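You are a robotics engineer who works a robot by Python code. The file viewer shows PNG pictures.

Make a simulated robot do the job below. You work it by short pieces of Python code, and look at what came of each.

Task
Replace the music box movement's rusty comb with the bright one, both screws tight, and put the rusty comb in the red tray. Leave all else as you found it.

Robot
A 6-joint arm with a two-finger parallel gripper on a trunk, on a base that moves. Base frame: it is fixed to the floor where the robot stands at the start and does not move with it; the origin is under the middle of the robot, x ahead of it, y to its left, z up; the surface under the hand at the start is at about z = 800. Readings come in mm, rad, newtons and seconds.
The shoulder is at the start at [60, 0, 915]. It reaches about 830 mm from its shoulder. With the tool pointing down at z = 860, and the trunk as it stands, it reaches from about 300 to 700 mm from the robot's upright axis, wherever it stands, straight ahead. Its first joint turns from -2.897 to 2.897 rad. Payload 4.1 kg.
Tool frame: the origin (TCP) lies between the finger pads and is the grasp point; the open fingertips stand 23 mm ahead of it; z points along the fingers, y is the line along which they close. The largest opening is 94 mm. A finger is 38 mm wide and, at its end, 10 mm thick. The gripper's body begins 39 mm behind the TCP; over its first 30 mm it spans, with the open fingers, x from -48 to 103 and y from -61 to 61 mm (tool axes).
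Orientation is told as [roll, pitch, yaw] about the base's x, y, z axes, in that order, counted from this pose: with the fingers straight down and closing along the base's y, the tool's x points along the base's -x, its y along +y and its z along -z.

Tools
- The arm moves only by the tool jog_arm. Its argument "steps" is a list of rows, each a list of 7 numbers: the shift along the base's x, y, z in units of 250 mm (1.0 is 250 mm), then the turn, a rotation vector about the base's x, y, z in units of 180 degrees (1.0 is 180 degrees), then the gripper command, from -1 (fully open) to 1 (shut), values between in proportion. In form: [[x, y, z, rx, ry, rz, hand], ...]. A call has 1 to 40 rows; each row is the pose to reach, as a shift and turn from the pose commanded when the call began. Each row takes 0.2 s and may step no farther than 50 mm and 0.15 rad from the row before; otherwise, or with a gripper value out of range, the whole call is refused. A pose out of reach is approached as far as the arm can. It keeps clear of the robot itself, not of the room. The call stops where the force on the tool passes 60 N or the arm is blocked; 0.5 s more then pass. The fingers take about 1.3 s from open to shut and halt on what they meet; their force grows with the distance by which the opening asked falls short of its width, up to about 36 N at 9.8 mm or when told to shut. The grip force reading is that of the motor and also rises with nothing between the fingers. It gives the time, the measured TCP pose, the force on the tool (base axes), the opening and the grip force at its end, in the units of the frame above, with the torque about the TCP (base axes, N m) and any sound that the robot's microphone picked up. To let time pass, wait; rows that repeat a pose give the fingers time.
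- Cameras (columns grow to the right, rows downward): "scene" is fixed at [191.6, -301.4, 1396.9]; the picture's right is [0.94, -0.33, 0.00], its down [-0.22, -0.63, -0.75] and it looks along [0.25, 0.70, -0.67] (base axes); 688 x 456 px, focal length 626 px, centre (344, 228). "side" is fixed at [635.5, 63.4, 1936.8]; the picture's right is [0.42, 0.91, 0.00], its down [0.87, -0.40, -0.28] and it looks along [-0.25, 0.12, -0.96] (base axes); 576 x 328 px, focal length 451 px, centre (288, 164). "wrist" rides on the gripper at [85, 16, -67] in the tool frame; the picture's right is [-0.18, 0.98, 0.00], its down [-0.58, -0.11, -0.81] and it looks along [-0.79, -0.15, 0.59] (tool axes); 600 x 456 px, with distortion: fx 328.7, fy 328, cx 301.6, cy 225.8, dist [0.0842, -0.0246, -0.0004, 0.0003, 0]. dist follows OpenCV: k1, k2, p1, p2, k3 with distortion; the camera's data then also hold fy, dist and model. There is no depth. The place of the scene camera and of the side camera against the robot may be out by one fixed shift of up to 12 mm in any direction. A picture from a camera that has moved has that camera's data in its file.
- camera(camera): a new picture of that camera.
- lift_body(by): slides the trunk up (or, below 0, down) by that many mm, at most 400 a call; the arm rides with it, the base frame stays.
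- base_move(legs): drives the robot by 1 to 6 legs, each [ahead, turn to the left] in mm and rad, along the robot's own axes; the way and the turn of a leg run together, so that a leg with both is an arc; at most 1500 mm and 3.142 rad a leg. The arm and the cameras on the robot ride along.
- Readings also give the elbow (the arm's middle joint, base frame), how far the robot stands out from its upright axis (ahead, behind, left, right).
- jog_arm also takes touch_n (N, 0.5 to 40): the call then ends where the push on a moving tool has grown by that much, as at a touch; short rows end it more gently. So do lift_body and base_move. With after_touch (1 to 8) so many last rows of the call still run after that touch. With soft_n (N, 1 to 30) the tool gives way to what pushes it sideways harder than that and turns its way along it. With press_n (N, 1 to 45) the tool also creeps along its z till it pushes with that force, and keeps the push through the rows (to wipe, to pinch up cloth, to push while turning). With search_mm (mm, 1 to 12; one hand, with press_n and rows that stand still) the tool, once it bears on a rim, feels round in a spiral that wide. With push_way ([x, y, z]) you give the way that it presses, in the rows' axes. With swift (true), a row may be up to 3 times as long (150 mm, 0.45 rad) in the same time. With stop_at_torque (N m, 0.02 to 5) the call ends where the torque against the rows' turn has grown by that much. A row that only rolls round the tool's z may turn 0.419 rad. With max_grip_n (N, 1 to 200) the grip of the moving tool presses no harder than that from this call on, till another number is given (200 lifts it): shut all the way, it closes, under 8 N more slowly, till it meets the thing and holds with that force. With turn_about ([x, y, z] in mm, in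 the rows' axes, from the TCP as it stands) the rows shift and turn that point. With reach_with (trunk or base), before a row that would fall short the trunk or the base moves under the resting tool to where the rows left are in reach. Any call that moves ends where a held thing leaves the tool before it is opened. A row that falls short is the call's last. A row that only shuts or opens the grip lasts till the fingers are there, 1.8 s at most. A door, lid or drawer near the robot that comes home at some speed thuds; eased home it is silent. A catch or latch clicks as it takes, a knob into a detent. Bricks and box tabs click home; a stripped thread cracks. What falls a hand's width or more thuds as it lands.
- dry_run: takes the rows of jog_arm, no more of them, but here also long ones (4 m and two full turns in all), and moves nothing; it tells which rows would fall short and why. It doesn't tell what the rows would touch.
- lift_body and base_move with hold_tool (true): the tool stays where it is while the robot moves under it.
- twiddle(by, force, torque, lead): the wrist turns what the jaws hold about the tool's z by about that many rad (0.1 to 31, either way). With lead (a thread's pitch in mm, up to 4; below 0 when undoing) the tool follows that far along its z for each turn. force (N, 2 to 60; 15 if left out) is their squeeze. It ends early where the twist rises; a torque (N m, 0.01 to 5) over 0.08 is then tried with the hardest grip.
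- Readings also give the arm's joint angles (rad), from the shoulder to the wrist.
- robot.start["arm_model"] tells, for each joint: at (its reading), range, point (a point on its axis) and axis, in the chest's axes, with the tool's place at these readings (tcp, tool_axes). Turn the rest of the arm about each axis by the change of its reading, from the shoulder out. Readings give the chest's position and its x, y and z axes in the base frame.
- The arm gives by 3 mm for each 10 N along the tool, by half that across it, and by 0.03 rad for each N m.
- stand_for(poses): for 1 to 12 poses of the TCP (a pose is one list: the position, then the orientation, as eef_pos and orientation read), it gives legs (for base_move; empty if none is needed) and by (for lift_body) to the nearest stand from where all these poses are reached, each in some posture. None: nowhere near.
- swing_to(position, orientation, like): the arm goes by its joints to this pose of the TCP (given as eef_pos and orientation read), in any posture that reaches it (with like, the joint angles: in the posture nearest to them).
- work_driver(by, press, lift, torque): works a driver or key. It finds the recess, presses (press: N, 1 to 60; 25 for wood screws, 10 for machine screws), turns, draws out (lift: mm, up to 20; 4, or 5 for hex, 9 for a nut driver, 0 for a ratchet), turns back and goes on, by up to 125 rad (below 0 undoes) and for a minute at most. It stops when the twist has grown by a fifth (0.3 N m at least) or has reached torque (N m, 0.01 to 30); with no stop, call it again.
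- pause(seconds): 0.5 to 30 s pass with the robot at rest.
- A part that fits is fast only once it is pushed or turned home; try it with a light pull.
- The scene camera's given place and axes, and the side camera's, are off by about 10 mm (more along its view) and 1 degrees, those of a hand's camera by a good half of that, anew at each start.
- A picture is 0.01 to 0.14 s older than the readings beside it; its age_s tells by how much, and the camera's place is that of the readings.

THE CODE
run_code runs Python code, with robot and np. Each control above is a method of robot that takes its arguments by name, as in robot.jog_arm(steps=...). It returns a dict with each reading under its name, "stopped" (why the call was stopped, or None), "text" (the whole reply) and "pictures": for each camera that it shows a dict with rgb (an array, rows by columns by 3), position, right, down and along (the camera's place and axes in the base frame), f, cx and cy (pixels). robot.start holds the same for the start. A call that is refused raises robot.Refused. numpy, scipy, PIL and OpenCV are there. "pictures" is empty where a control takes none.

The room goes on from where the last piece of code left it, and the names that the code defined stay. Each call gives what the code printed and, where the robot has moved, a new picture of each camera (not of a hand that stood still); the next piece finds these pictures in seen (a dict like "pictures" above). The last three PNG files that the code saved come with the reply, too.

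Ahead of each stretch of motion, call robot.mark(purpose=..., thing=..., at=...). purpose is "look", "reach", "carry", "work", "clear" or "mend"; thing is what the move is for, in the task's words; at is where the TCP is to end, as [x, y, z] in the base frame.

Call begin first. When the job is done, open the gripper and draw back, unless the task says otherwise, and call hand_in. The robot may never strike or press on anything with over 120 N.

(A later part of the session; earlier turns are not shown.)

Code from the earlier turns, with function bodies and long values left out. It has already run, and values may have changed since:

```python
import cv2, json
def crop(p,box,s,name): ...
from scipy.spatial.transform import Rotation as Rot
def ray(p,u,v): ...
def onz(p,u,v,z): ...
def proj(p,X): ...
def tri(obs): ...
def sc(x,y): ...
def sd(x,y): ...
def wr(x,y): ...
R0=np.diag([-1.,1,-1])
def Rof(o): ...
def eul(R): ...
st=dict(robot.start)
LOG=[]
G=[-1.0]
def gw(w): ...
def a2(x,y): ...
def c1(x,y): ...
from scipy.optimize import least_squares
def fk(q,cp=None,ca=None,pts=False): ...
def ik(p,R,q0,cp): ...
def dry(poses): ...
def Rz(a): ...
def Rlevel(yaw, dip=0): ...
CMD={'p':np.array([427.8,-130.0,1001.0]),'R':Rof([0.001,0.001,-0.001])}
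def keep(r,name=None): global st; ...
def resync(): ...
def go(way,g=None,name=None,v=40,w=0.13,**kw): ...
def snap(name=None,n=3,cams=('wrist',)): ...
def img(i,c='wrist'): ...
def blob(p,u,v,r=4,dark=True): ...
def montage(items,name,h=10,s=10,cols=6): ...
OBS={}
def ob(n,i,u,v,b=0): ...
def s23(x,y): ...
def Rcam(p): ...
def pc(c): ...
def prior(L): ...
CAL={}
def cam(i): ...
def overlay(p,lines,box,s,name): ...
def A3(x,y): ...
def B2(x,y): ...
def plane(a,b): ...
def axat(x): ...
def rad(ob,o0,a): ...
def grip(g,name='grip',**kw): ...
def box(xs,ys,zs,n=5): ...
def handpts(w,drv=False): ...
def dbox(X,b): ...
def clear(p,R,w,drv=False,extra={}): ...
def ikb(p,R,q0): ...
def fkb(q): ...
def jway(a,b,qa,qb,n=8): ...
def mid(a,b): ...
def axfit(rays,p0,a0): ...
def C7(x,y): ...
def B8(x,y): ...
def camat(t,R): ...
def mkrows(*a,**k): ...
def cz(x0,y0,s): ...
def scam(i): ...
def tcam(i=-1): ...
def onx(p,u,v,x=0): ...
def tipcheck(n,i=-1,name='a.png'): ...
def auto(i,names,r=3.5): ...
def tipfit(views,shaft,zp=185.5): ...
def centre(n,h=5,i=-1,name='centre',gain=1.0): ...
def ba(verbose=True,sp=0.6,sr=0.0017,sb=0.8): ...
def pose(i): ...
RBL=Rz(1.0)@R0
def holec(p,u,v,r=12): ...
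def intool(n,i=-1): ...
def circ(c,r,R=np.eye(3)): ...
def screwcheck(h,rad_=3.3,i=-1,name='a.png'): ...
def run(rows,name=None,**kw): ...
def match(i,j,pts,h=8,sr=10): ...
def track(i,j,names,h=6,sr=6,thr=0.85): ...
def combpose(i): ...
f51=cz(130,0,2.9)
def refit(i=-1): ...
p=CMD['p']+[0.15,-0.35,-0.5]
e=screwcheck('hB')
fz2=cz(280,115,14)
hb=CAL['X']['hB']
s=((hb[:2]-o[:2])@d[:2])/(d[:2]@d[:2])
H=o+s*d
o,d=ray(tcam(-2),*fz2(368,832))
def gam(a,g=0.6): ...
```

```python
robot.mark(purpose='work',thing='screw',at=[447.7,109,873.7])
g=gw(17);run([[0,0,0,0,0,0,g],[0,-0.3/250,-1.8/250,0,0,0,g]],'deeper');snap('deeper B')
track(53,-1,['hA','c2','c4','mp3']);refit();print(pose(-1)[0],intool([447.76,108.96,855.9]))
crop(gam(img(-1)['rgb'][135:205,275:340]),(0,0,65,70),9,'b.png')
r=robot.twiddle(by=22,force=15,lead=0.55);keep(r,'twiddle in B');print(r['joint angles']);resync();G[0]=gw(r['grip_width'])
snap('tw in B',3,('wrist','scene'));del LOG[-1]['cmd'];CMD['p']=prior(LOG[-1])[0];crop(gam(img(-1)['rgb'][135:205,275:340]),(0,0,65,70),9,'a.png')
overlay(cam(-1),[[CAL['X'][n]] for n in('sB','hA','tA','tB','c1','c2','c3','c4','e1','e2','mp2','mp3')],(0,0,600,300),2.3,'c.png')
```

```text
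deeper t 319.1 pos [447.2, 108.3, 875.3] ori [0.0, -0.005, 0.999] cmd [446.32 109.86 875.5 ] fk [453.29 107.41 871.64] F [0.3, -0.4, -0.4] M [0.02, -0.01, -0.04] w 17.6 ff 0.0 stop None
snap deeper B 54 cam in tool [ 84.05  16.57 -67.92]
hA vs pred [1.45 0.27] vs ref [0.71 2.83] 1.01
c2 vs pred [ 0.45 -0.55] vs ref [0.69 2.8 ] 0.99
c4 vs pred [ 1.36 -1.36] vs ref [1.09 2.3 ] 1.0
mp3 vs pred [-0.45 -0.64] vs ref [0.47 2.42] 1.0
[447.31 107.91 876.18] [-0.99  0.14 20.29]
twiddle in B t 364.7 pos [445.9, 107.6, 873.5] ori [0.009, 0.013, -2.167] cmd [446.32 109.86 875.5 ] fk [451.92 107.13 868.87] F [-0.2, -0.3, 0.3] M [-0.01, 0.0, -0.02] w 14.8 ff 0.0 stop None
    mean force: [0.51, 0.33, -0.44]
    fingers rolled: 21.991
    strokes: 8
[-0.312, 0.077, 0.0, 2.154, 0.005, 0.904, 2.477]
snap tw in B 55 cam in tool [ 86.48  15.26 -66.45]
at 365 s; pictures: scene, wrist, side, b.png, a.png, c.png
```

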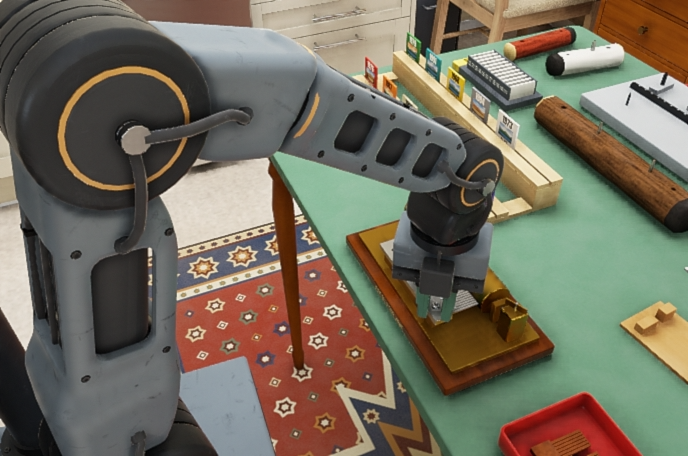

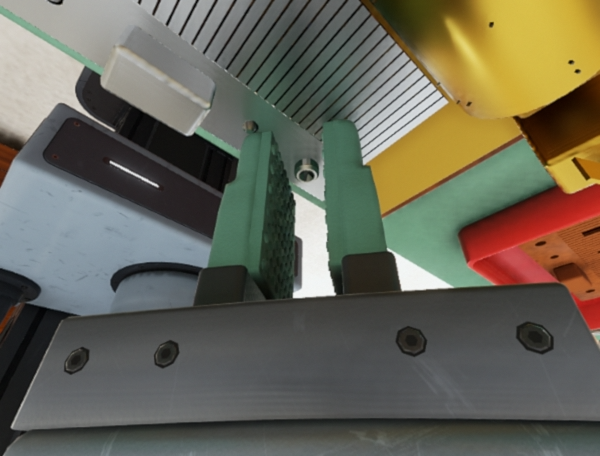

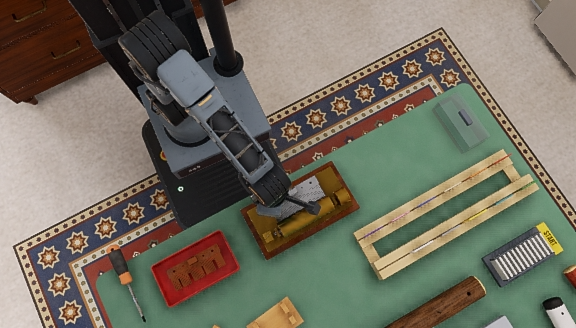

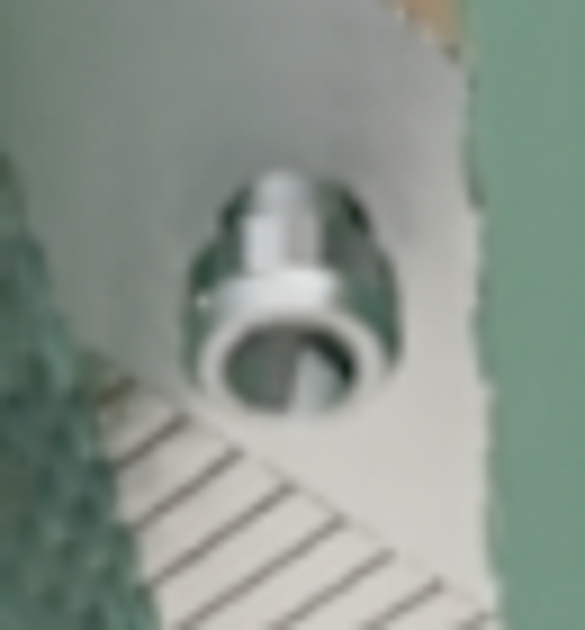

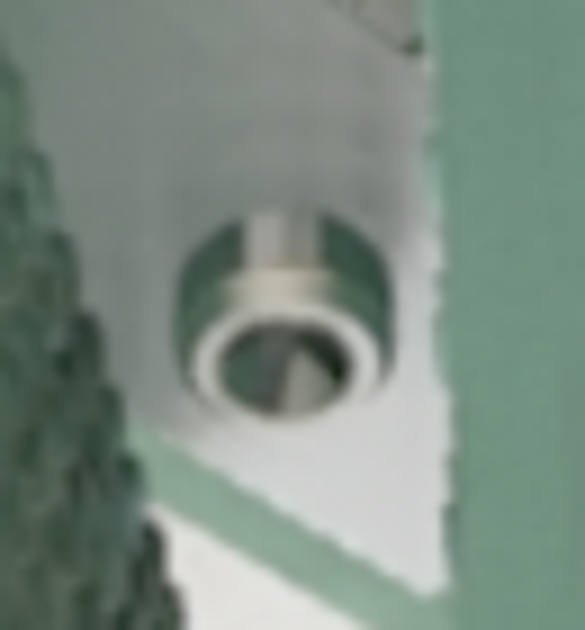

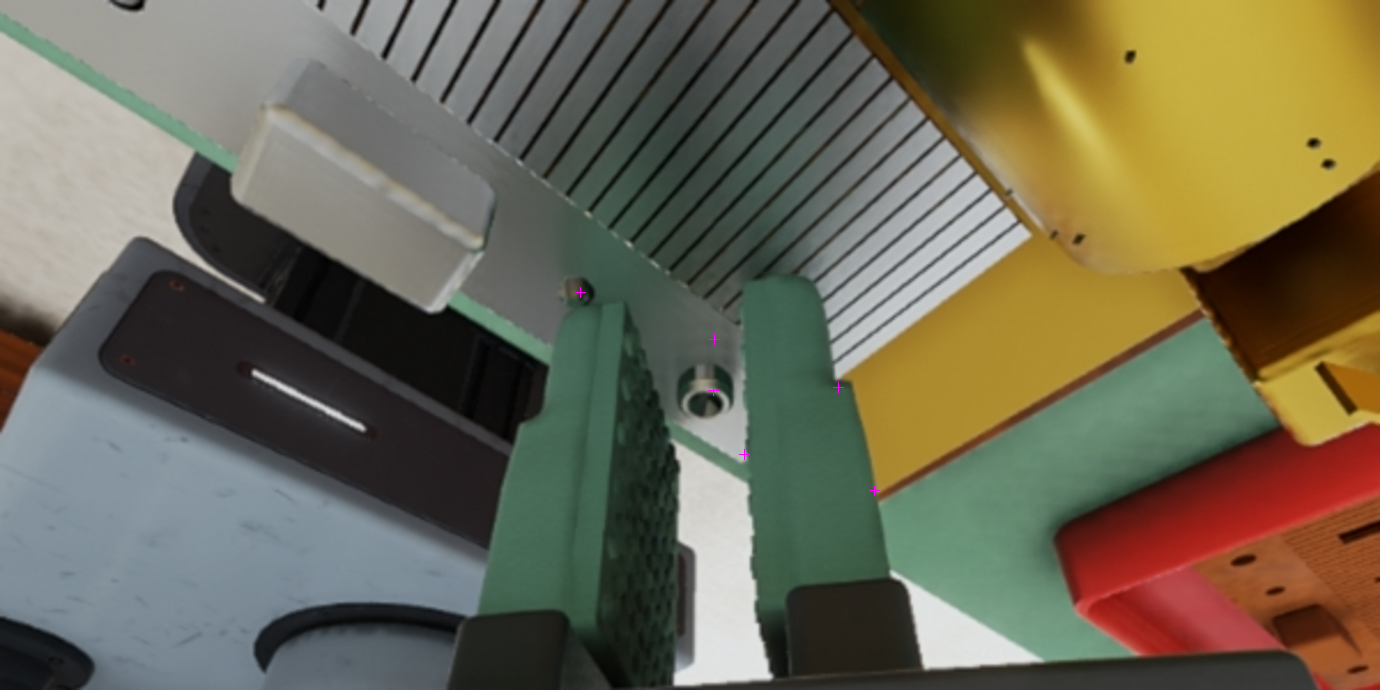

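```python
def smatch(i,j,pts,h=7,sr=6):
    a=cv2.cvtColor(img(i,'scene')['rgb'],cv2.COLOR_RGB2GRAY).astype(np.float32);b=cv2.cvtColor(img(j,'scene')['rgb'],cv2.COLOR_RGB2GRAY).astype(np.float32);P_=[];Q=[]
    for (u,v,z) in pts:
        T=cv2.getRectSubPix(a,(2*h+1,2*h+1),(float(u),float(v)));Wd=cv2.getRectSubPix(b,(2*(h+sr)+1,2*(h+sr)+1),(float(u),float(v)))
        m=cv2.matchTemplate(Wd,T,cv2.TM_CCOEFF_NORMED);y,x=np.unravel_index(m[1:-1,1:-1].argmax(),(2*sr-1,2*sr-1));x+=1;y+=1
        w=m[y-1:y+2,x-1:x+2];g=np.array([w[1,2]-w[1,0],w[2,1]-w[0,1]])/2;c=(w[2,2]+w[0,0]-w[0,2]-w[2,0])/4
        Hh=np.array([[w[1,2]+w[1,0]-2*w[1,1],c],[c,w[2,1]+w[0,1]-2*w[1,1]]]);dx,dy=np.array([x-sr,y-sr])-np.linalg.solve(Hh,g)
        p,q=onz(CAL['S'],u,v,z),onz(CAL['S'],u+dx,v+dy,z);print((u,v),round(float(m.max()),2),p[:2],(q-p)[:2])
        if m.max()>.93:P_.append(p[:2]);Q.append(q[:2])
    P_=np.array(P_);Q=np.array(Q);a_=P_-P_.mean(0);b_=Q-Q.mean(0);th=np.arctan2((a_[:,0]*b_[:,1]-a_[:,1]*b_[:,0]).sum(),(a_*b_).sum())
    R=Rz(th);t=np.r_[Q.mean(0),0]-R@np.r_[P_.mean(0),0];print('turn',th,'at B',R@CAL['X']['sB2']+t-CAL['X']['sB2'],'at A',R@CAL['X']['sA2']+t-CAL['X']['sA2']);return R,t
SP=[(349,237,816),(361,234,824),(447,391,810),(554,347,814),(453,370,824),(539,337,824)]
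MV=smatch(53,55,SP)
smatch(11,53,SP)
```

```text
(349, 237) 0.99 [406.92 287.51] [-3.33 -0.54]
(361, 234) 0.98 [421.13 279.21] [-3.14 -0.37]
(447, 391) 0.95 [423.55  26.06] [-0.48 -0.3 ]
(554, 347) 0.99 [561.75  34.29] [-0.63  1.17]
(453, 370) 0.97 [436.06  39.59] [-0.32 -0.2 ]
(539, 337) 0.97 [547.59  46.24] [-0.75  0.91]
turn 0.01080196064543042 at B [-1.34 -0.09  0.  ] at A [-2.46 -0.16  0.  ]
(349, 237) 0.98 [406.92 287.51] [0.84 0.67]
(361, 234) 0.99 [421.13 279.21] [0.21 0.48]
(447, 391) 0.89 [423.55  26.06] [-0.3   0.54]
(554, 347) 0.99 [561.75  34.29] [-0.6 -0.1]
(453, 370) 0.94 [436.06  39.59] [-1.12  0.07]
(539, 337) 0.96 [547.59  46.24] [-0.61 -0.23]
turn -0.005184991183686982 at B [-0.4   0.32  0.  ] at A [0.13 0.35 0.  ]
at 365 s; pictures: none, as the robot has not moved
```

```python
MOVN=[n for n in CAL['X'] if n in('sA','sB','sA2','sB2','hA','hB','pA','pB','tA','tB','mb','mp','mp2','mp3') or (n[0] in 'cekg' and n[1].isdigit())]
X_OLD={n:CAL['X'][n].copy() for n in MOVN}
for n in MOVN:CAL['X'][n]=MV[0]@X_OLD[n]+MV[1]
R2=Rz(-1.45)@R0
robot.mark(purpose='reach',thing='screw',at=[683.6,-169.8,838.7])
p=CMD['p']
go([(p+[0,0,16],None),(p+[0,0,45],None),([490,55,945],None),([655,-135,905],R2),([683.2,-169.8,872],R2),([683.2,-169.8,851],R2)],g=gw(20),name='over s2',v=30);snap('over s2')
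overlay(cam(-1),[[CAL['X'][n]] for n in('bc1','bc2','bc3','bc4','bc5','bc6','w1','w2')],(200,50,420,210),5,'b.png')
```

```text
over s2 t 369.0 pos [683.1, -168.8, 850.5] ori [0.001, -0.004, -1.454] cmd [ 683.2 -169.8  851. ] fk [ 689.97 -170.81  844.75] F [-0.1, -0.2, 0.4] M [-0.01, 0.01, 0.01] w 19.9 ff 0.0 stop None
snap over s2 56 cam in tool [ 85.34  16.15 -67.33]
at 369 s; pictures: scene, wrist, side, b.png
```

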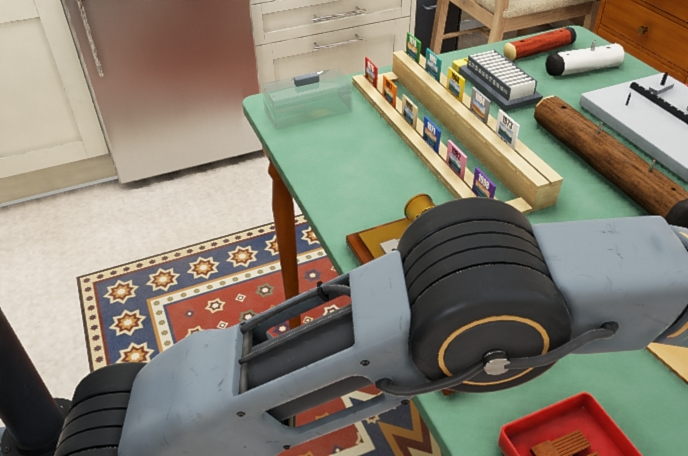

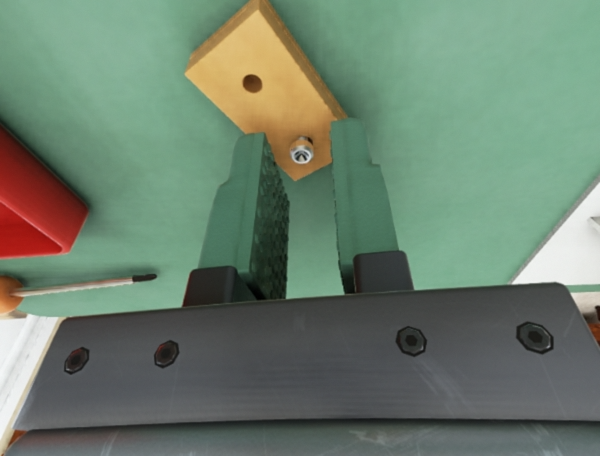

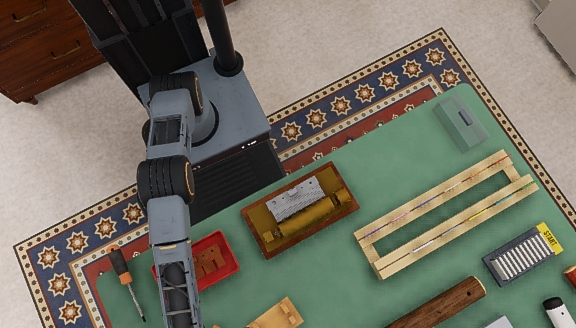

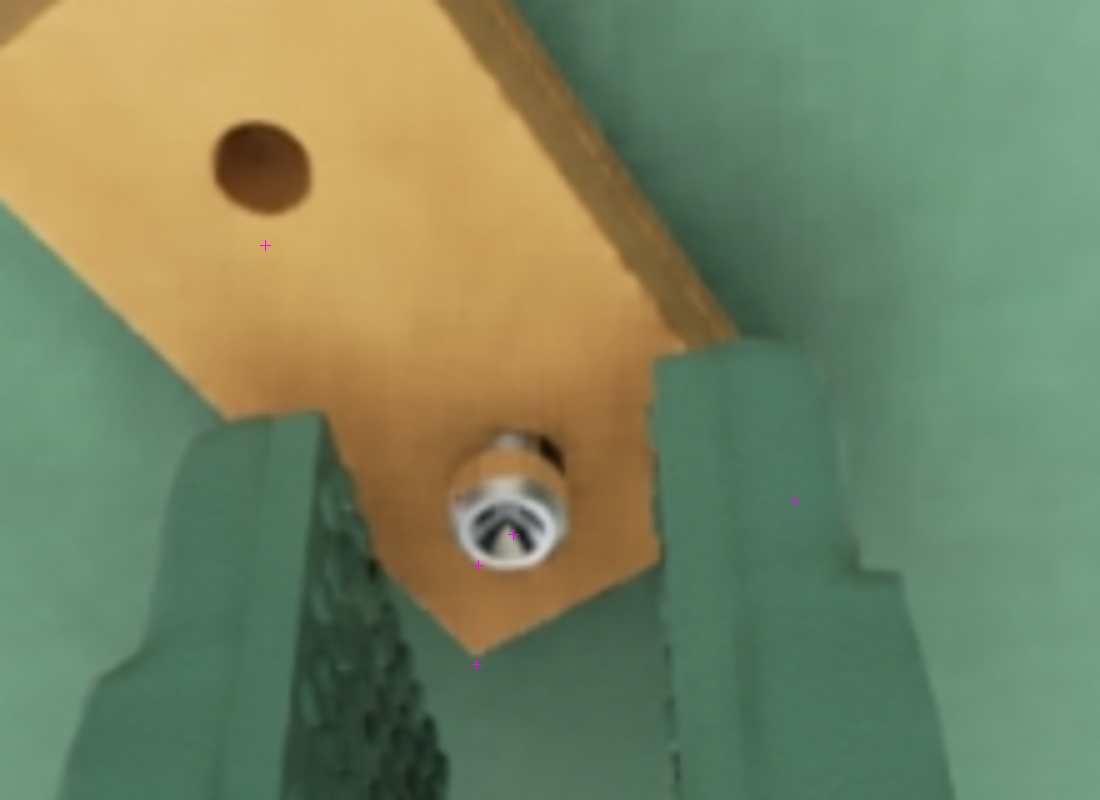

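```python
f56=cz(200,50,5)
ob('b1',56,*holec(img(56),*f56(262,167),14));ob('bc2',56,*f56(474,657));ob('bc4',56,184.3,73);refit()
H,res_=tri([(cam(56),*f56(508,528)),(cam(34),*OBS[('w2',34)]),(cam(48),*OBS[('w2',48)])]);t,R=pose(56);print(H,res_,t,CAL['X']['b2'])
tg=np.array([683.7,H[1],H[2]]);d=tg-R@[0,0,19.0]-t;print(d)
if np.hypot(*d[:2])<3 and -14<d[2]<-9:
    go([(CMD['p']+[d[0],d[1],-3],None),(CMD['p']+d,None)],name='at w2',v=5);snap('at w2')
    grip(1,'pinch',max_grip_n=25);snap('w2 shut')
    if 7<st['grip_width']<9.5:
        h=CAL['X']['hA']
        robot.mark(purpose='carry',thing='screw',at=[h[0],h[1],875])
        go([(CMD['p']+[0,0,14],None),(CMD['p']+[0,0,40],None),([640,-110,935],Rz(-1.05)@R0),([470,170,950],Rz(0.75)@R0),([h[0]-.5,h[1],915],RBL),([h[0]-.5,h[1],887],None)],name='over hA',v=28,w=0.145);snap('over hA',3,('wrist','scene'))
        overlay(cam(-1),[[CAL['X'][n]] for n in('hA','sB2','tA','tB','c1','c2','c3','c4','e1','e2','mp3')],(60,0,530,280),2.9,'c.png');STIP=np.array([0,-0.2,34.6]);screwcheck(h)
    crop(gam(np.hstack([img(k)['rgb'][125:195,280:330] for k in(57,58,-1)])),(0,0,150,70),9,'b.png')
```

```text
[ 681.53 -169.85  820.47] [0.09, 0.06, 0.04] [ 683.73 -169.04  851.6 ] [ 683.09 -169.89  812.24]
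[ -0.02  -0.74 -12.12]
at w2 t 370.1 pos [684.9, -171.1, 838.5] ori [0.001, -0.004, -1.454] cmd [ 683.18 -170.54  838.88] fk [ 689.84 -172.    832.42] F [0.4, 0.6, -0.2] M [-0.02, -0.04, -0.01] w 19.9 ff 0.0 stop None
snap at w2 57 cam in tool [ 86.51  14.78 -67.63]
pinch t 371.3 pos [685.1, -170.6, 838.4] ori [-0.003, -0.001, -1.455] cmd [ 683.18 -170.54  838.88] fk [ 690.23 -171.77  832.75] F [-0.3, -0.1, -0.9] M [0.0, 0.0, -0.04] w 7.7 ff 23.8 stop None
    mean force: [-0.01, -0.09, 0.14]
snap w2 shut 58 cam in tool [ 86.02  15.25 -66.93]
over hA t 376.8 pos [439.8, 212.7, 886.6] ori [0.001, -0.001, 1.001] cmd [439.34 212.8  887.  ] fk [445.88 212.41 883.12] F [0.6, -0.5, 1.4] M [0.01, 0.0, -0.04] w 7.7 ff 24.0 stop None
snap over hA 59 cam in tool [ 82.81  17.28 -67.17]
pose [439.76 213.52 886.77] cmd [439.34 212.8  887.  ] lean [1.45 0.07] tip-hole [0.14 0.61 4.32]
at 377 s; pictures: scene, wrist, side, c.png, a.png, b.png
```

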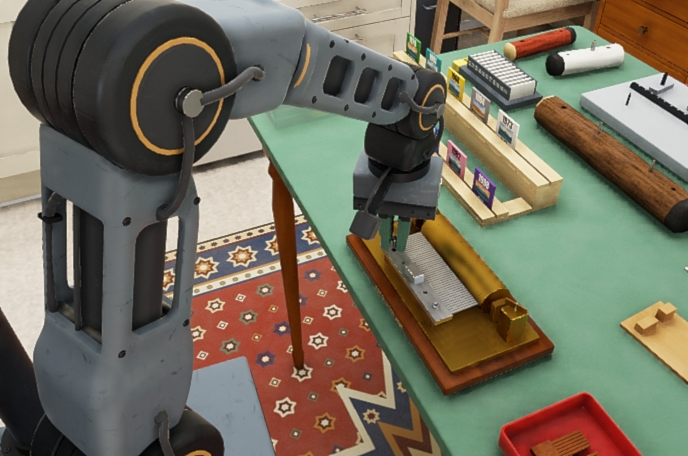

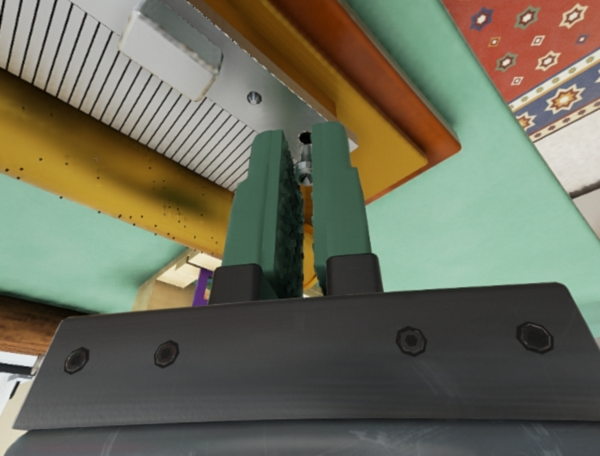

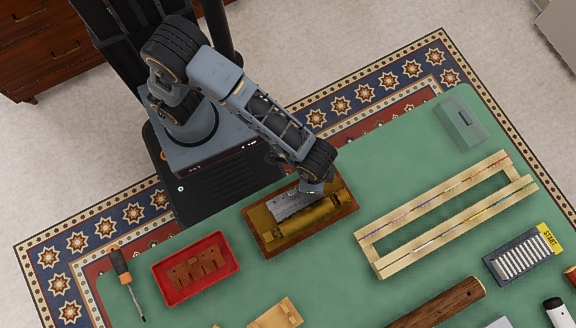

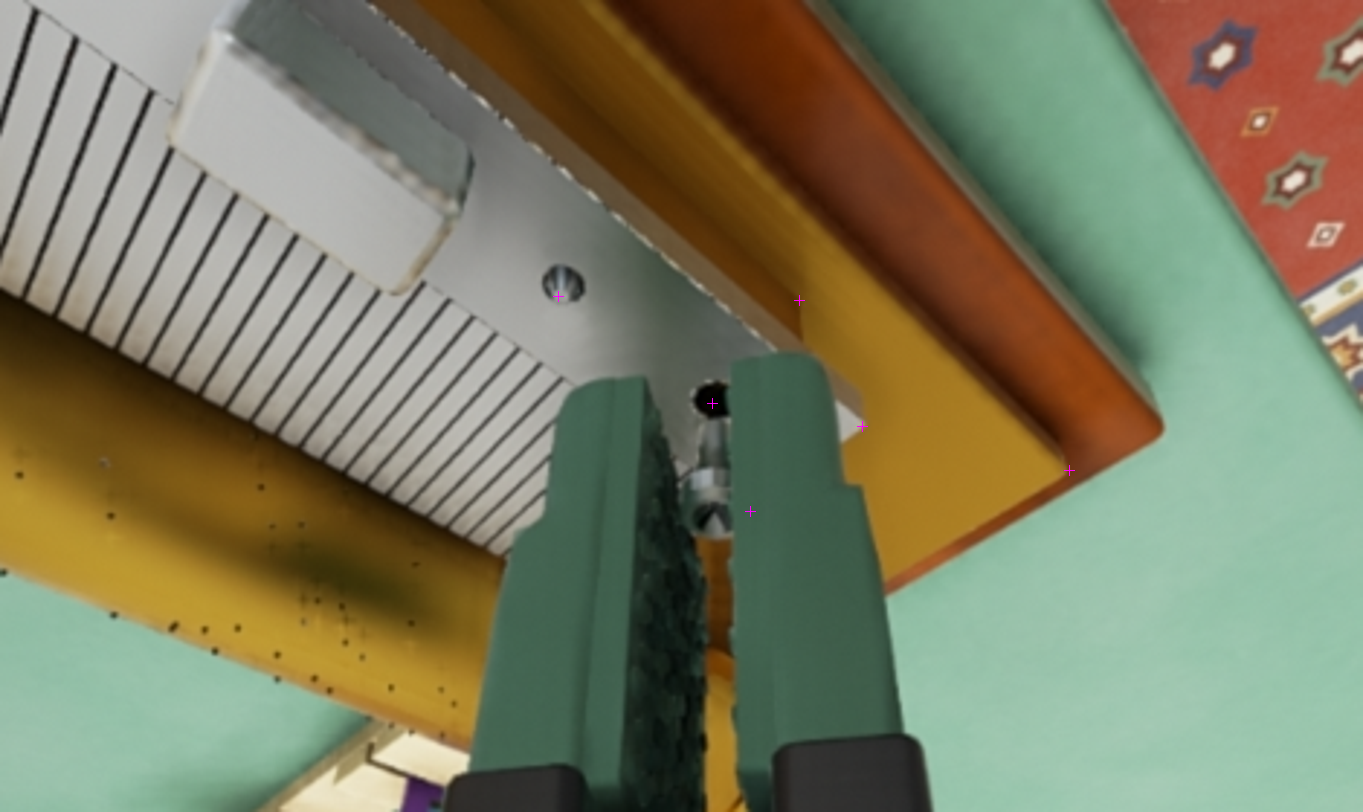

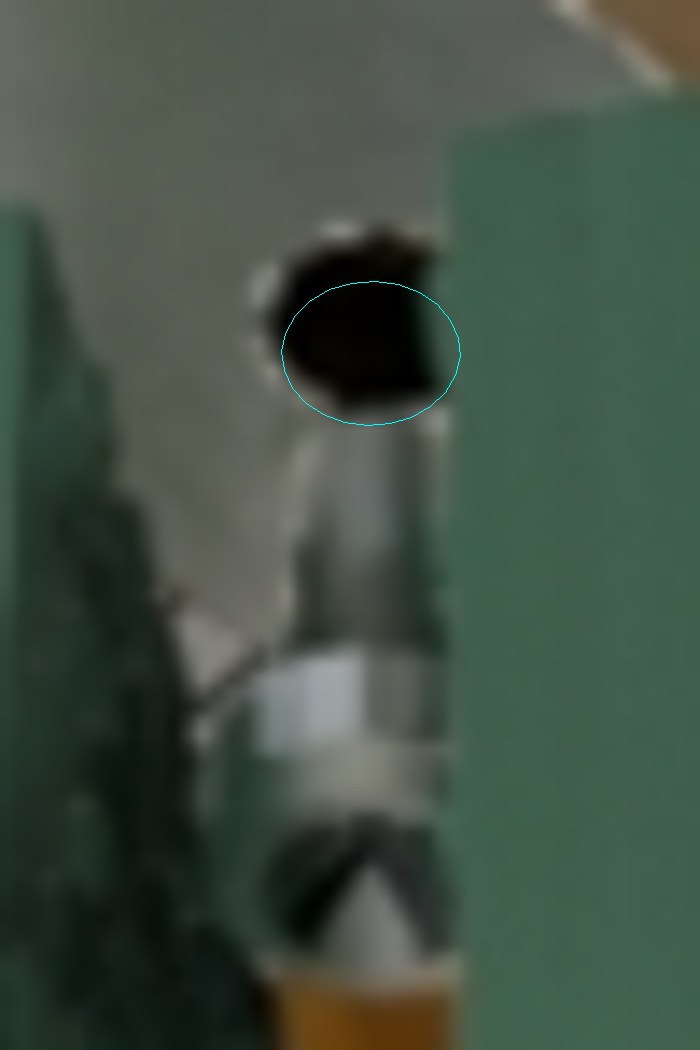

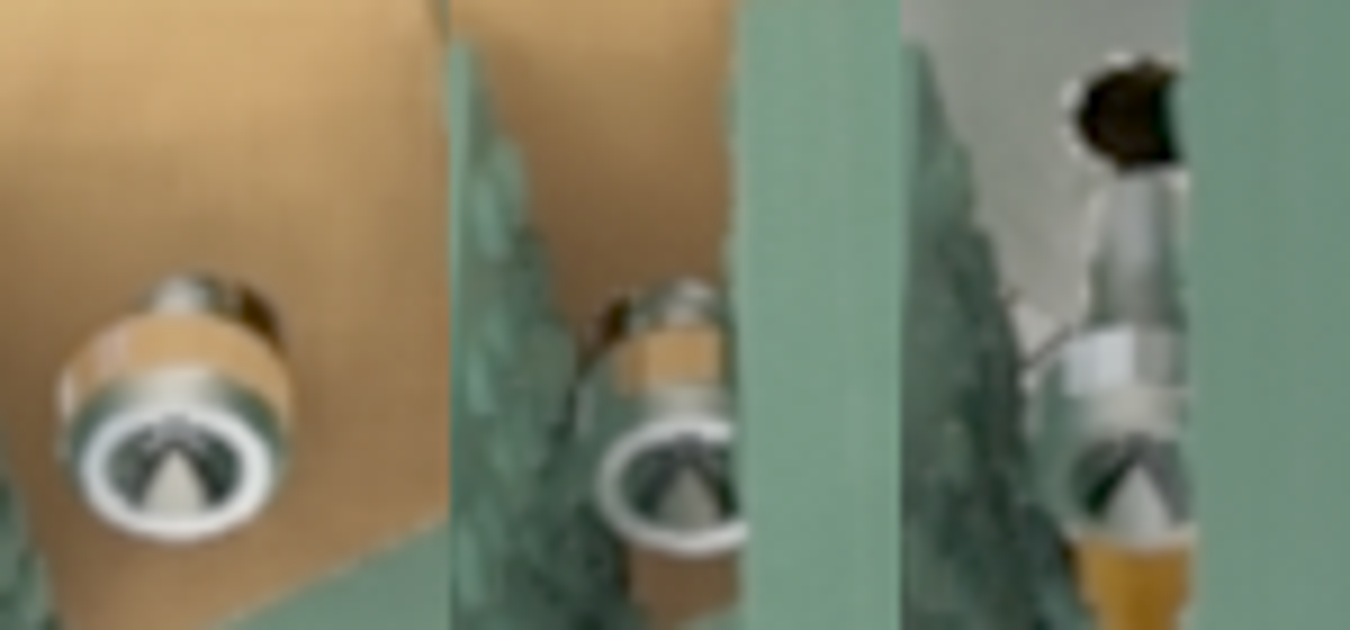

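```python
f59=cz(60,0,2.9)
CAL['X']['hA'][2]=848.2
ob('hA',59,*fz2(372,320));ob('pA',59,*f59(563,284));ob('c2',59,*f59(864,425));ob('mp3',59,*f59(1072,468));ob('e2',59,*f59(800,299));refit()
STIP=np.array([-0.3,-0.15,34.0]);h=onz(cam(59),*OBS[('hA',59)],848.2);print(h,CAL['X']['hA'],CAL['X']['sA2'])
e=screwcheck(h,3,-1,'c.png')
p=CMD['p']-[e[0],e[1],2]
go([(p,None),([p[0],p[1],873.3],None)],name='into hA',v=1.2,touch_n=2);snap('in hA',3,('wrist','scene'))
track(59,-1,['pA','c2','mp3']);refit();e=screwcheck(h)
crop(gam(np.hstack([img(k)['rgb'][125:195,280:330] for k in(59,-1)])),(0,0,100,70),10,'b.png')
```

```text
[439.47 212.57 848.2 ] [439.84 212.8  848.2 ] [439.4  212.69 853.98]
pose [440.13 213.62 887.  ] cmd [439.34 212.8  887.  ] lean [ 1.46 -0.55] tip-hole [1.   1.21 4.8 ]
into hA t 378.7 pos [437.5, 211.2, 881.5] ori [0.001, -0.001, 1.001] cmd [438.34 211.6  873.3 ] fk [445.1  209.96 878.2 ] F [0.0, -0.6, 1.7] M [-0.04, 0.0, -0.02] w 7.7 ff 24.2 stop stopped in row 7: the force on the tool changed by as much as was asked; the commanded pose now lies on the row's line, as far along as the tool got
    stopped in row 7: the force on the tool changed by as much as was asked; the commanded pose now lies on the row's line, as far along as the tool got
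snap in hA 60 cam in tool [ 84.46  16.34 -67.57]
pA vs pred [ 2.73 -2.  ] vs ref [ 1.75 15.21] 0.82
c2 vs pred [ 2.55 -0.91] vs ref [ 1.85 13.47] 1.0
mp3 vs pred [ 1.64 -1.36] vs ref [ 1.11 10.17] 0.99
pose [438.66 211.01 882.13] cmd [438.34 211.6  881.5 ] lean [1.41 2.43] tip-hole [-0.47 -1.3  -0.07]
at 379 s; pictures: scene, wrist, side, c.png, a.png, b.png
```

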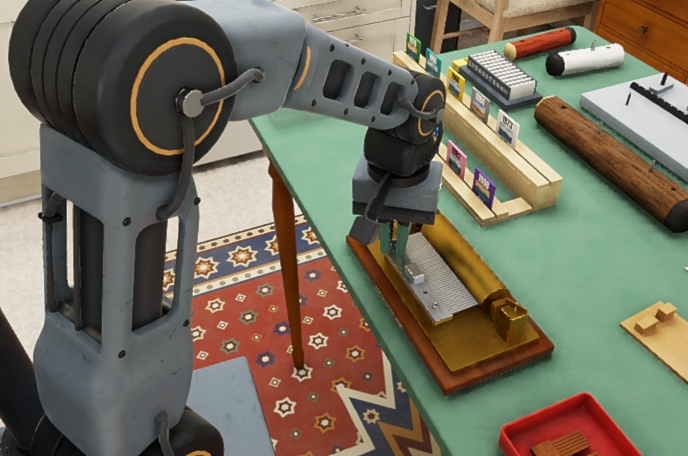

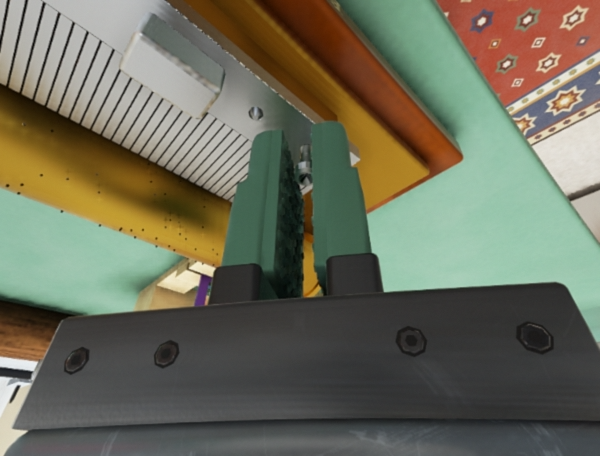

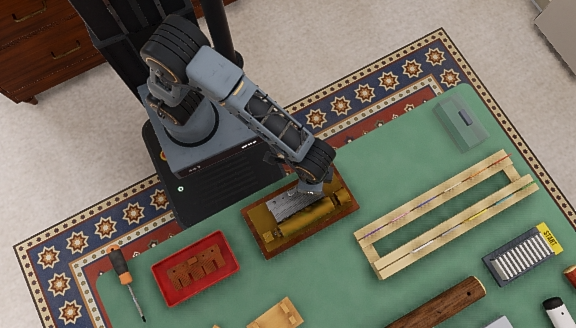

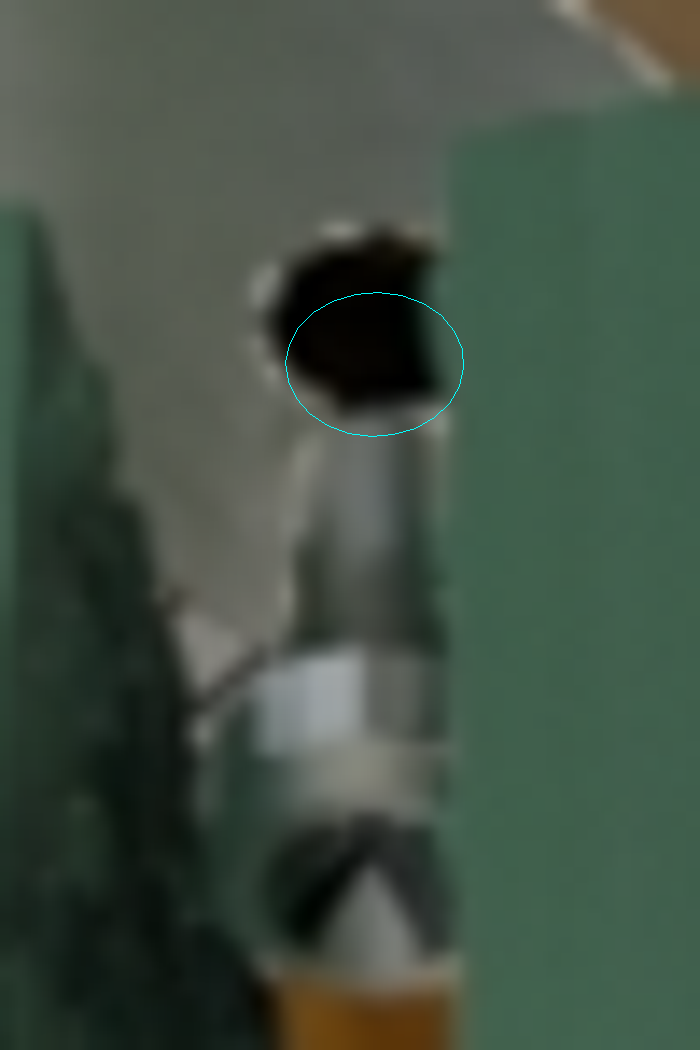

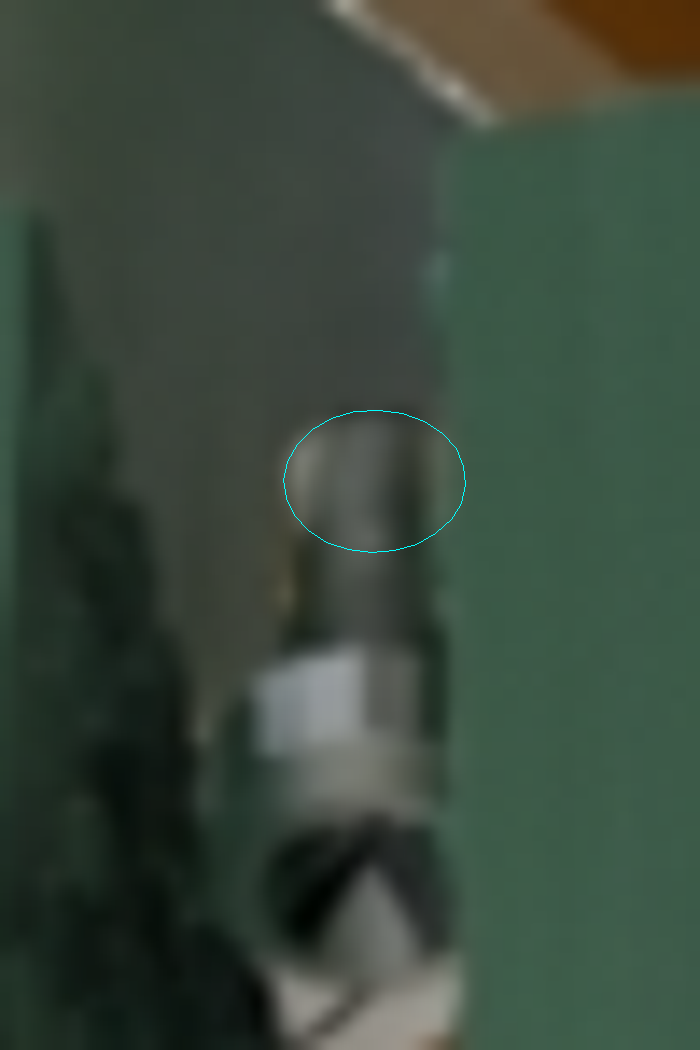

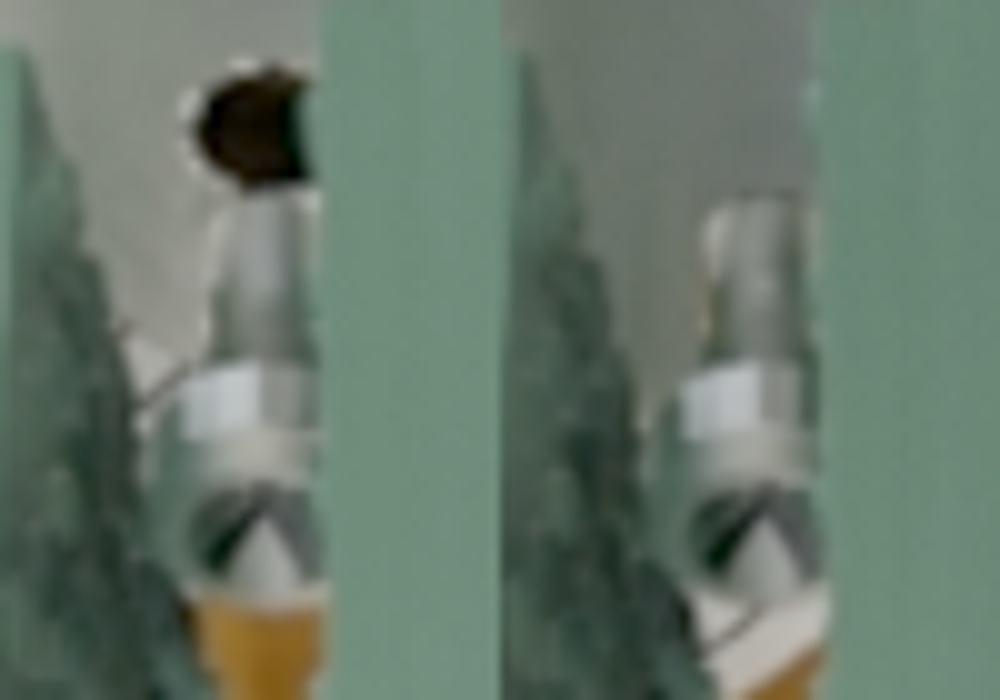

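```python
p=CMD['p']+[0.45,1.25,1.2]
go([(CMD['p']+[0,0,1.2],None),(p,None),([p[0],p[1],873.3],None)],name='into hA',v=1.2,touch_n=2);snap('in hA2',3,('wrist','scene'))
track(60,-1,['c2','mp3']);refit();e=screwcheck(h)
crop(gam(np.hstack([img(k)['rgb'][125:195,280:330] for k in(59,-1)])),(0,0,100,70),10,'b.png')
```

```text
into hA t 381.6 pos [439.8, 212.4, 874.0] ori [0.001, -0.002, 1.001] cmd [438.79 212.85 873.3 ] fk [445.53 211.51 869.75] F [2.1, 1.7, 0.4] M [0.01, -0.04, -0.03] w 7.7 ff 24.3 stop stopped in row 11: the force on the tool changed by as much as was asked; the commanded pose now lies on the row's line, as far along as the tool got
    stopped in row 11: the force on the tool changed by as much as was asked; the commanded pose now lies on the row's line, as far along as the tool got
snap in hA2 61 cam in tool [ 83.83  17.3  -66.05]
c2 vs pred [ 4.09 -1.82] vs ref [4.55 9.46] 0.52
mp3 vs pred [ 0.36 -1.91] vs ref [4.04 7.82] 1.0
pose [439.89 213.43 874.26] cmd [438.79 212.85 874.  ] lean [2.14 1.75] tip-hole [ 0.78  1.1  -7.94]
at 382 s; pictures: scene, wrist, side, a.png, b.png
```

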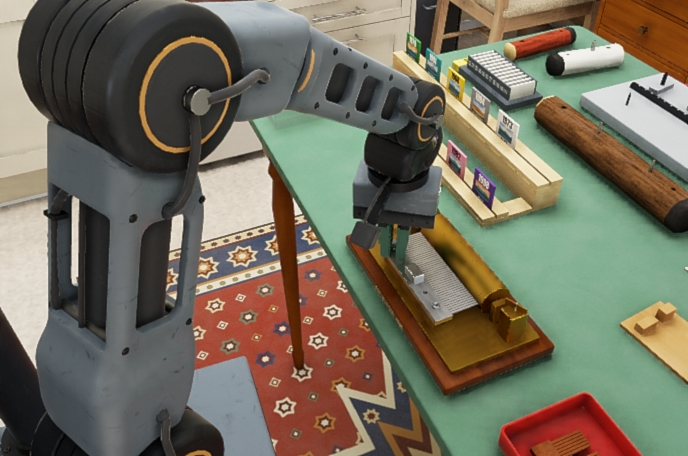

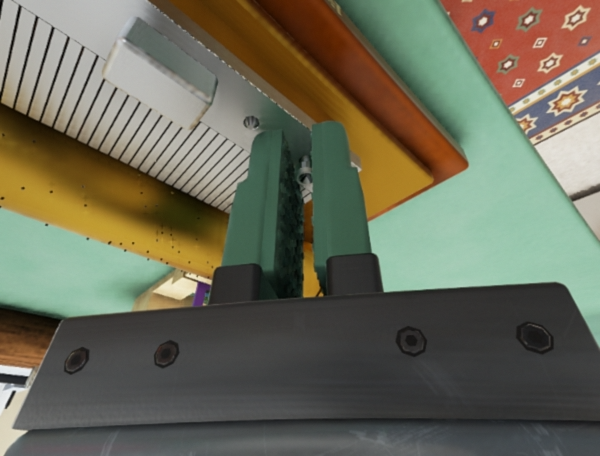

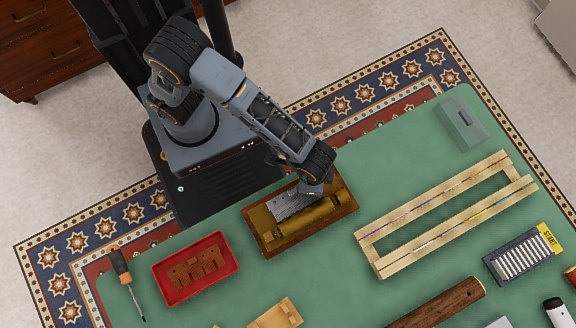

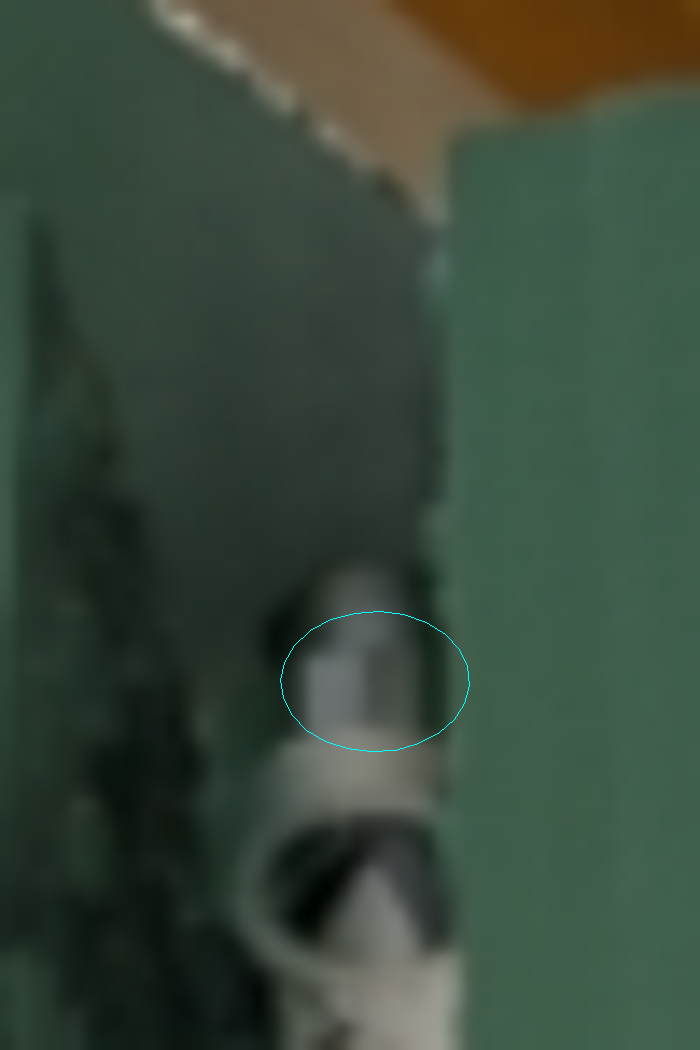

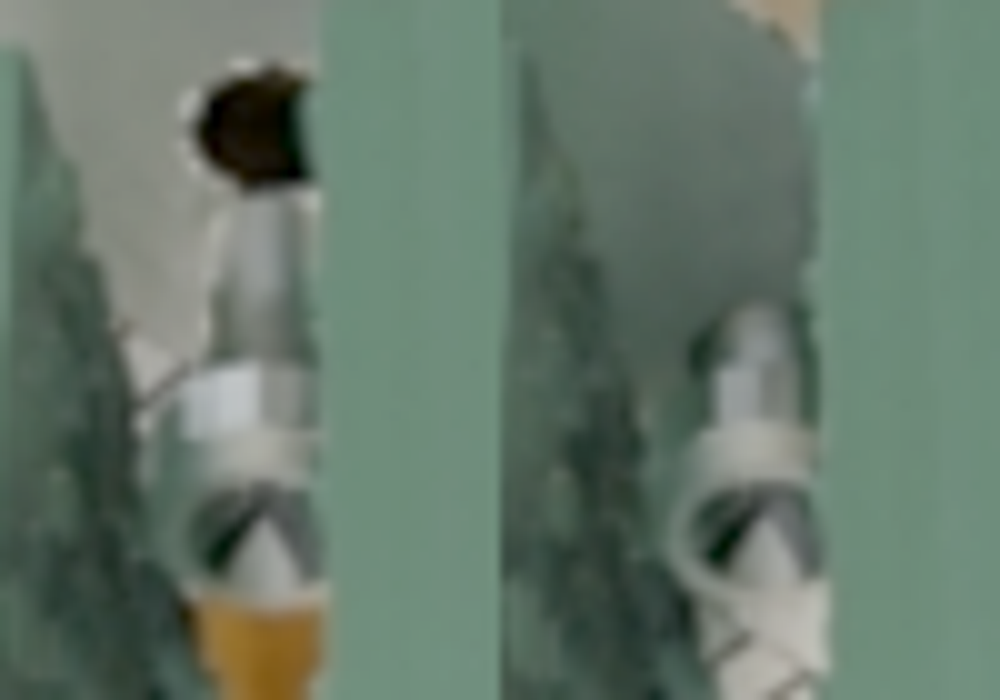

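```python
robot.mark(purpose='work',thing='screw',at=[439.5,212.6,873.5])
r=robot.twiddle(by=22,force=15,lead=0.25);keep(r,'twiddle in A');print(r['joint angles']);resync();G[0]=gw(r['grip_width'])
snap('tw in A',3,('wrist','scene'));del LOG[-1]['cmd'];CMD['p']=prior(LOG[-1])[0];crop(gam(img(-1)['rgb'][135:205,275:340]),(0,0,65,70),9,'a.png')
overlay(cam(-1),[[CAL['X'][n]] for n in('sA','sB','tA','tB','c1','c2','c3','c4','mp2','mp3')],(0,0,600,300),2.3,'c.png')
smatch(55,62,SP)
```

```text
twiddle in A t 430.7 pos [441.0, 212.3, 875.6] ori [-0.002, 0.0, 0.959] cmd [438.79 212.85 874.  ] fk [447.12 211.53 870.04] F [-0.6, 0.5, -0.2] M [-0.05, 0.03, 0.01] w 15.4 ff 0.1 stop None
    mean force: [0.01, -0.23, -0.63]
    fingers rolled: 21.991
    strokes: 9
[-0.574, 0.199, 0.0, 1.995, 0.003, 0.955, -0.387]
snap tw in A 62 cam in tool [ 84.    15.82 -66.53]
(349, 237) 0.73 [406.92 287.51] [4.47 6.77]
(361, 234) 0.38 [421.13 279.21] [-1.01 13.27]
(447, 391) 0.87 [423.55  26.06] [ 0.89 -0.04]
(554, 347) 0.99 [561.75  34.29] [ 1.29 -0.52]
(453, 370) 0.95 [436.06  39.59] [1.84 0.58]
(539, 337) 0.96 [547.59  46.24] [ 1.64 -0.33]
turn -0.008691707995370833 at B [2.19 0.5  0.  ] at A [3.09 0.56 0.  ]
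at 431 s; pictures: scene, wrist, side, a.png, c.png
```

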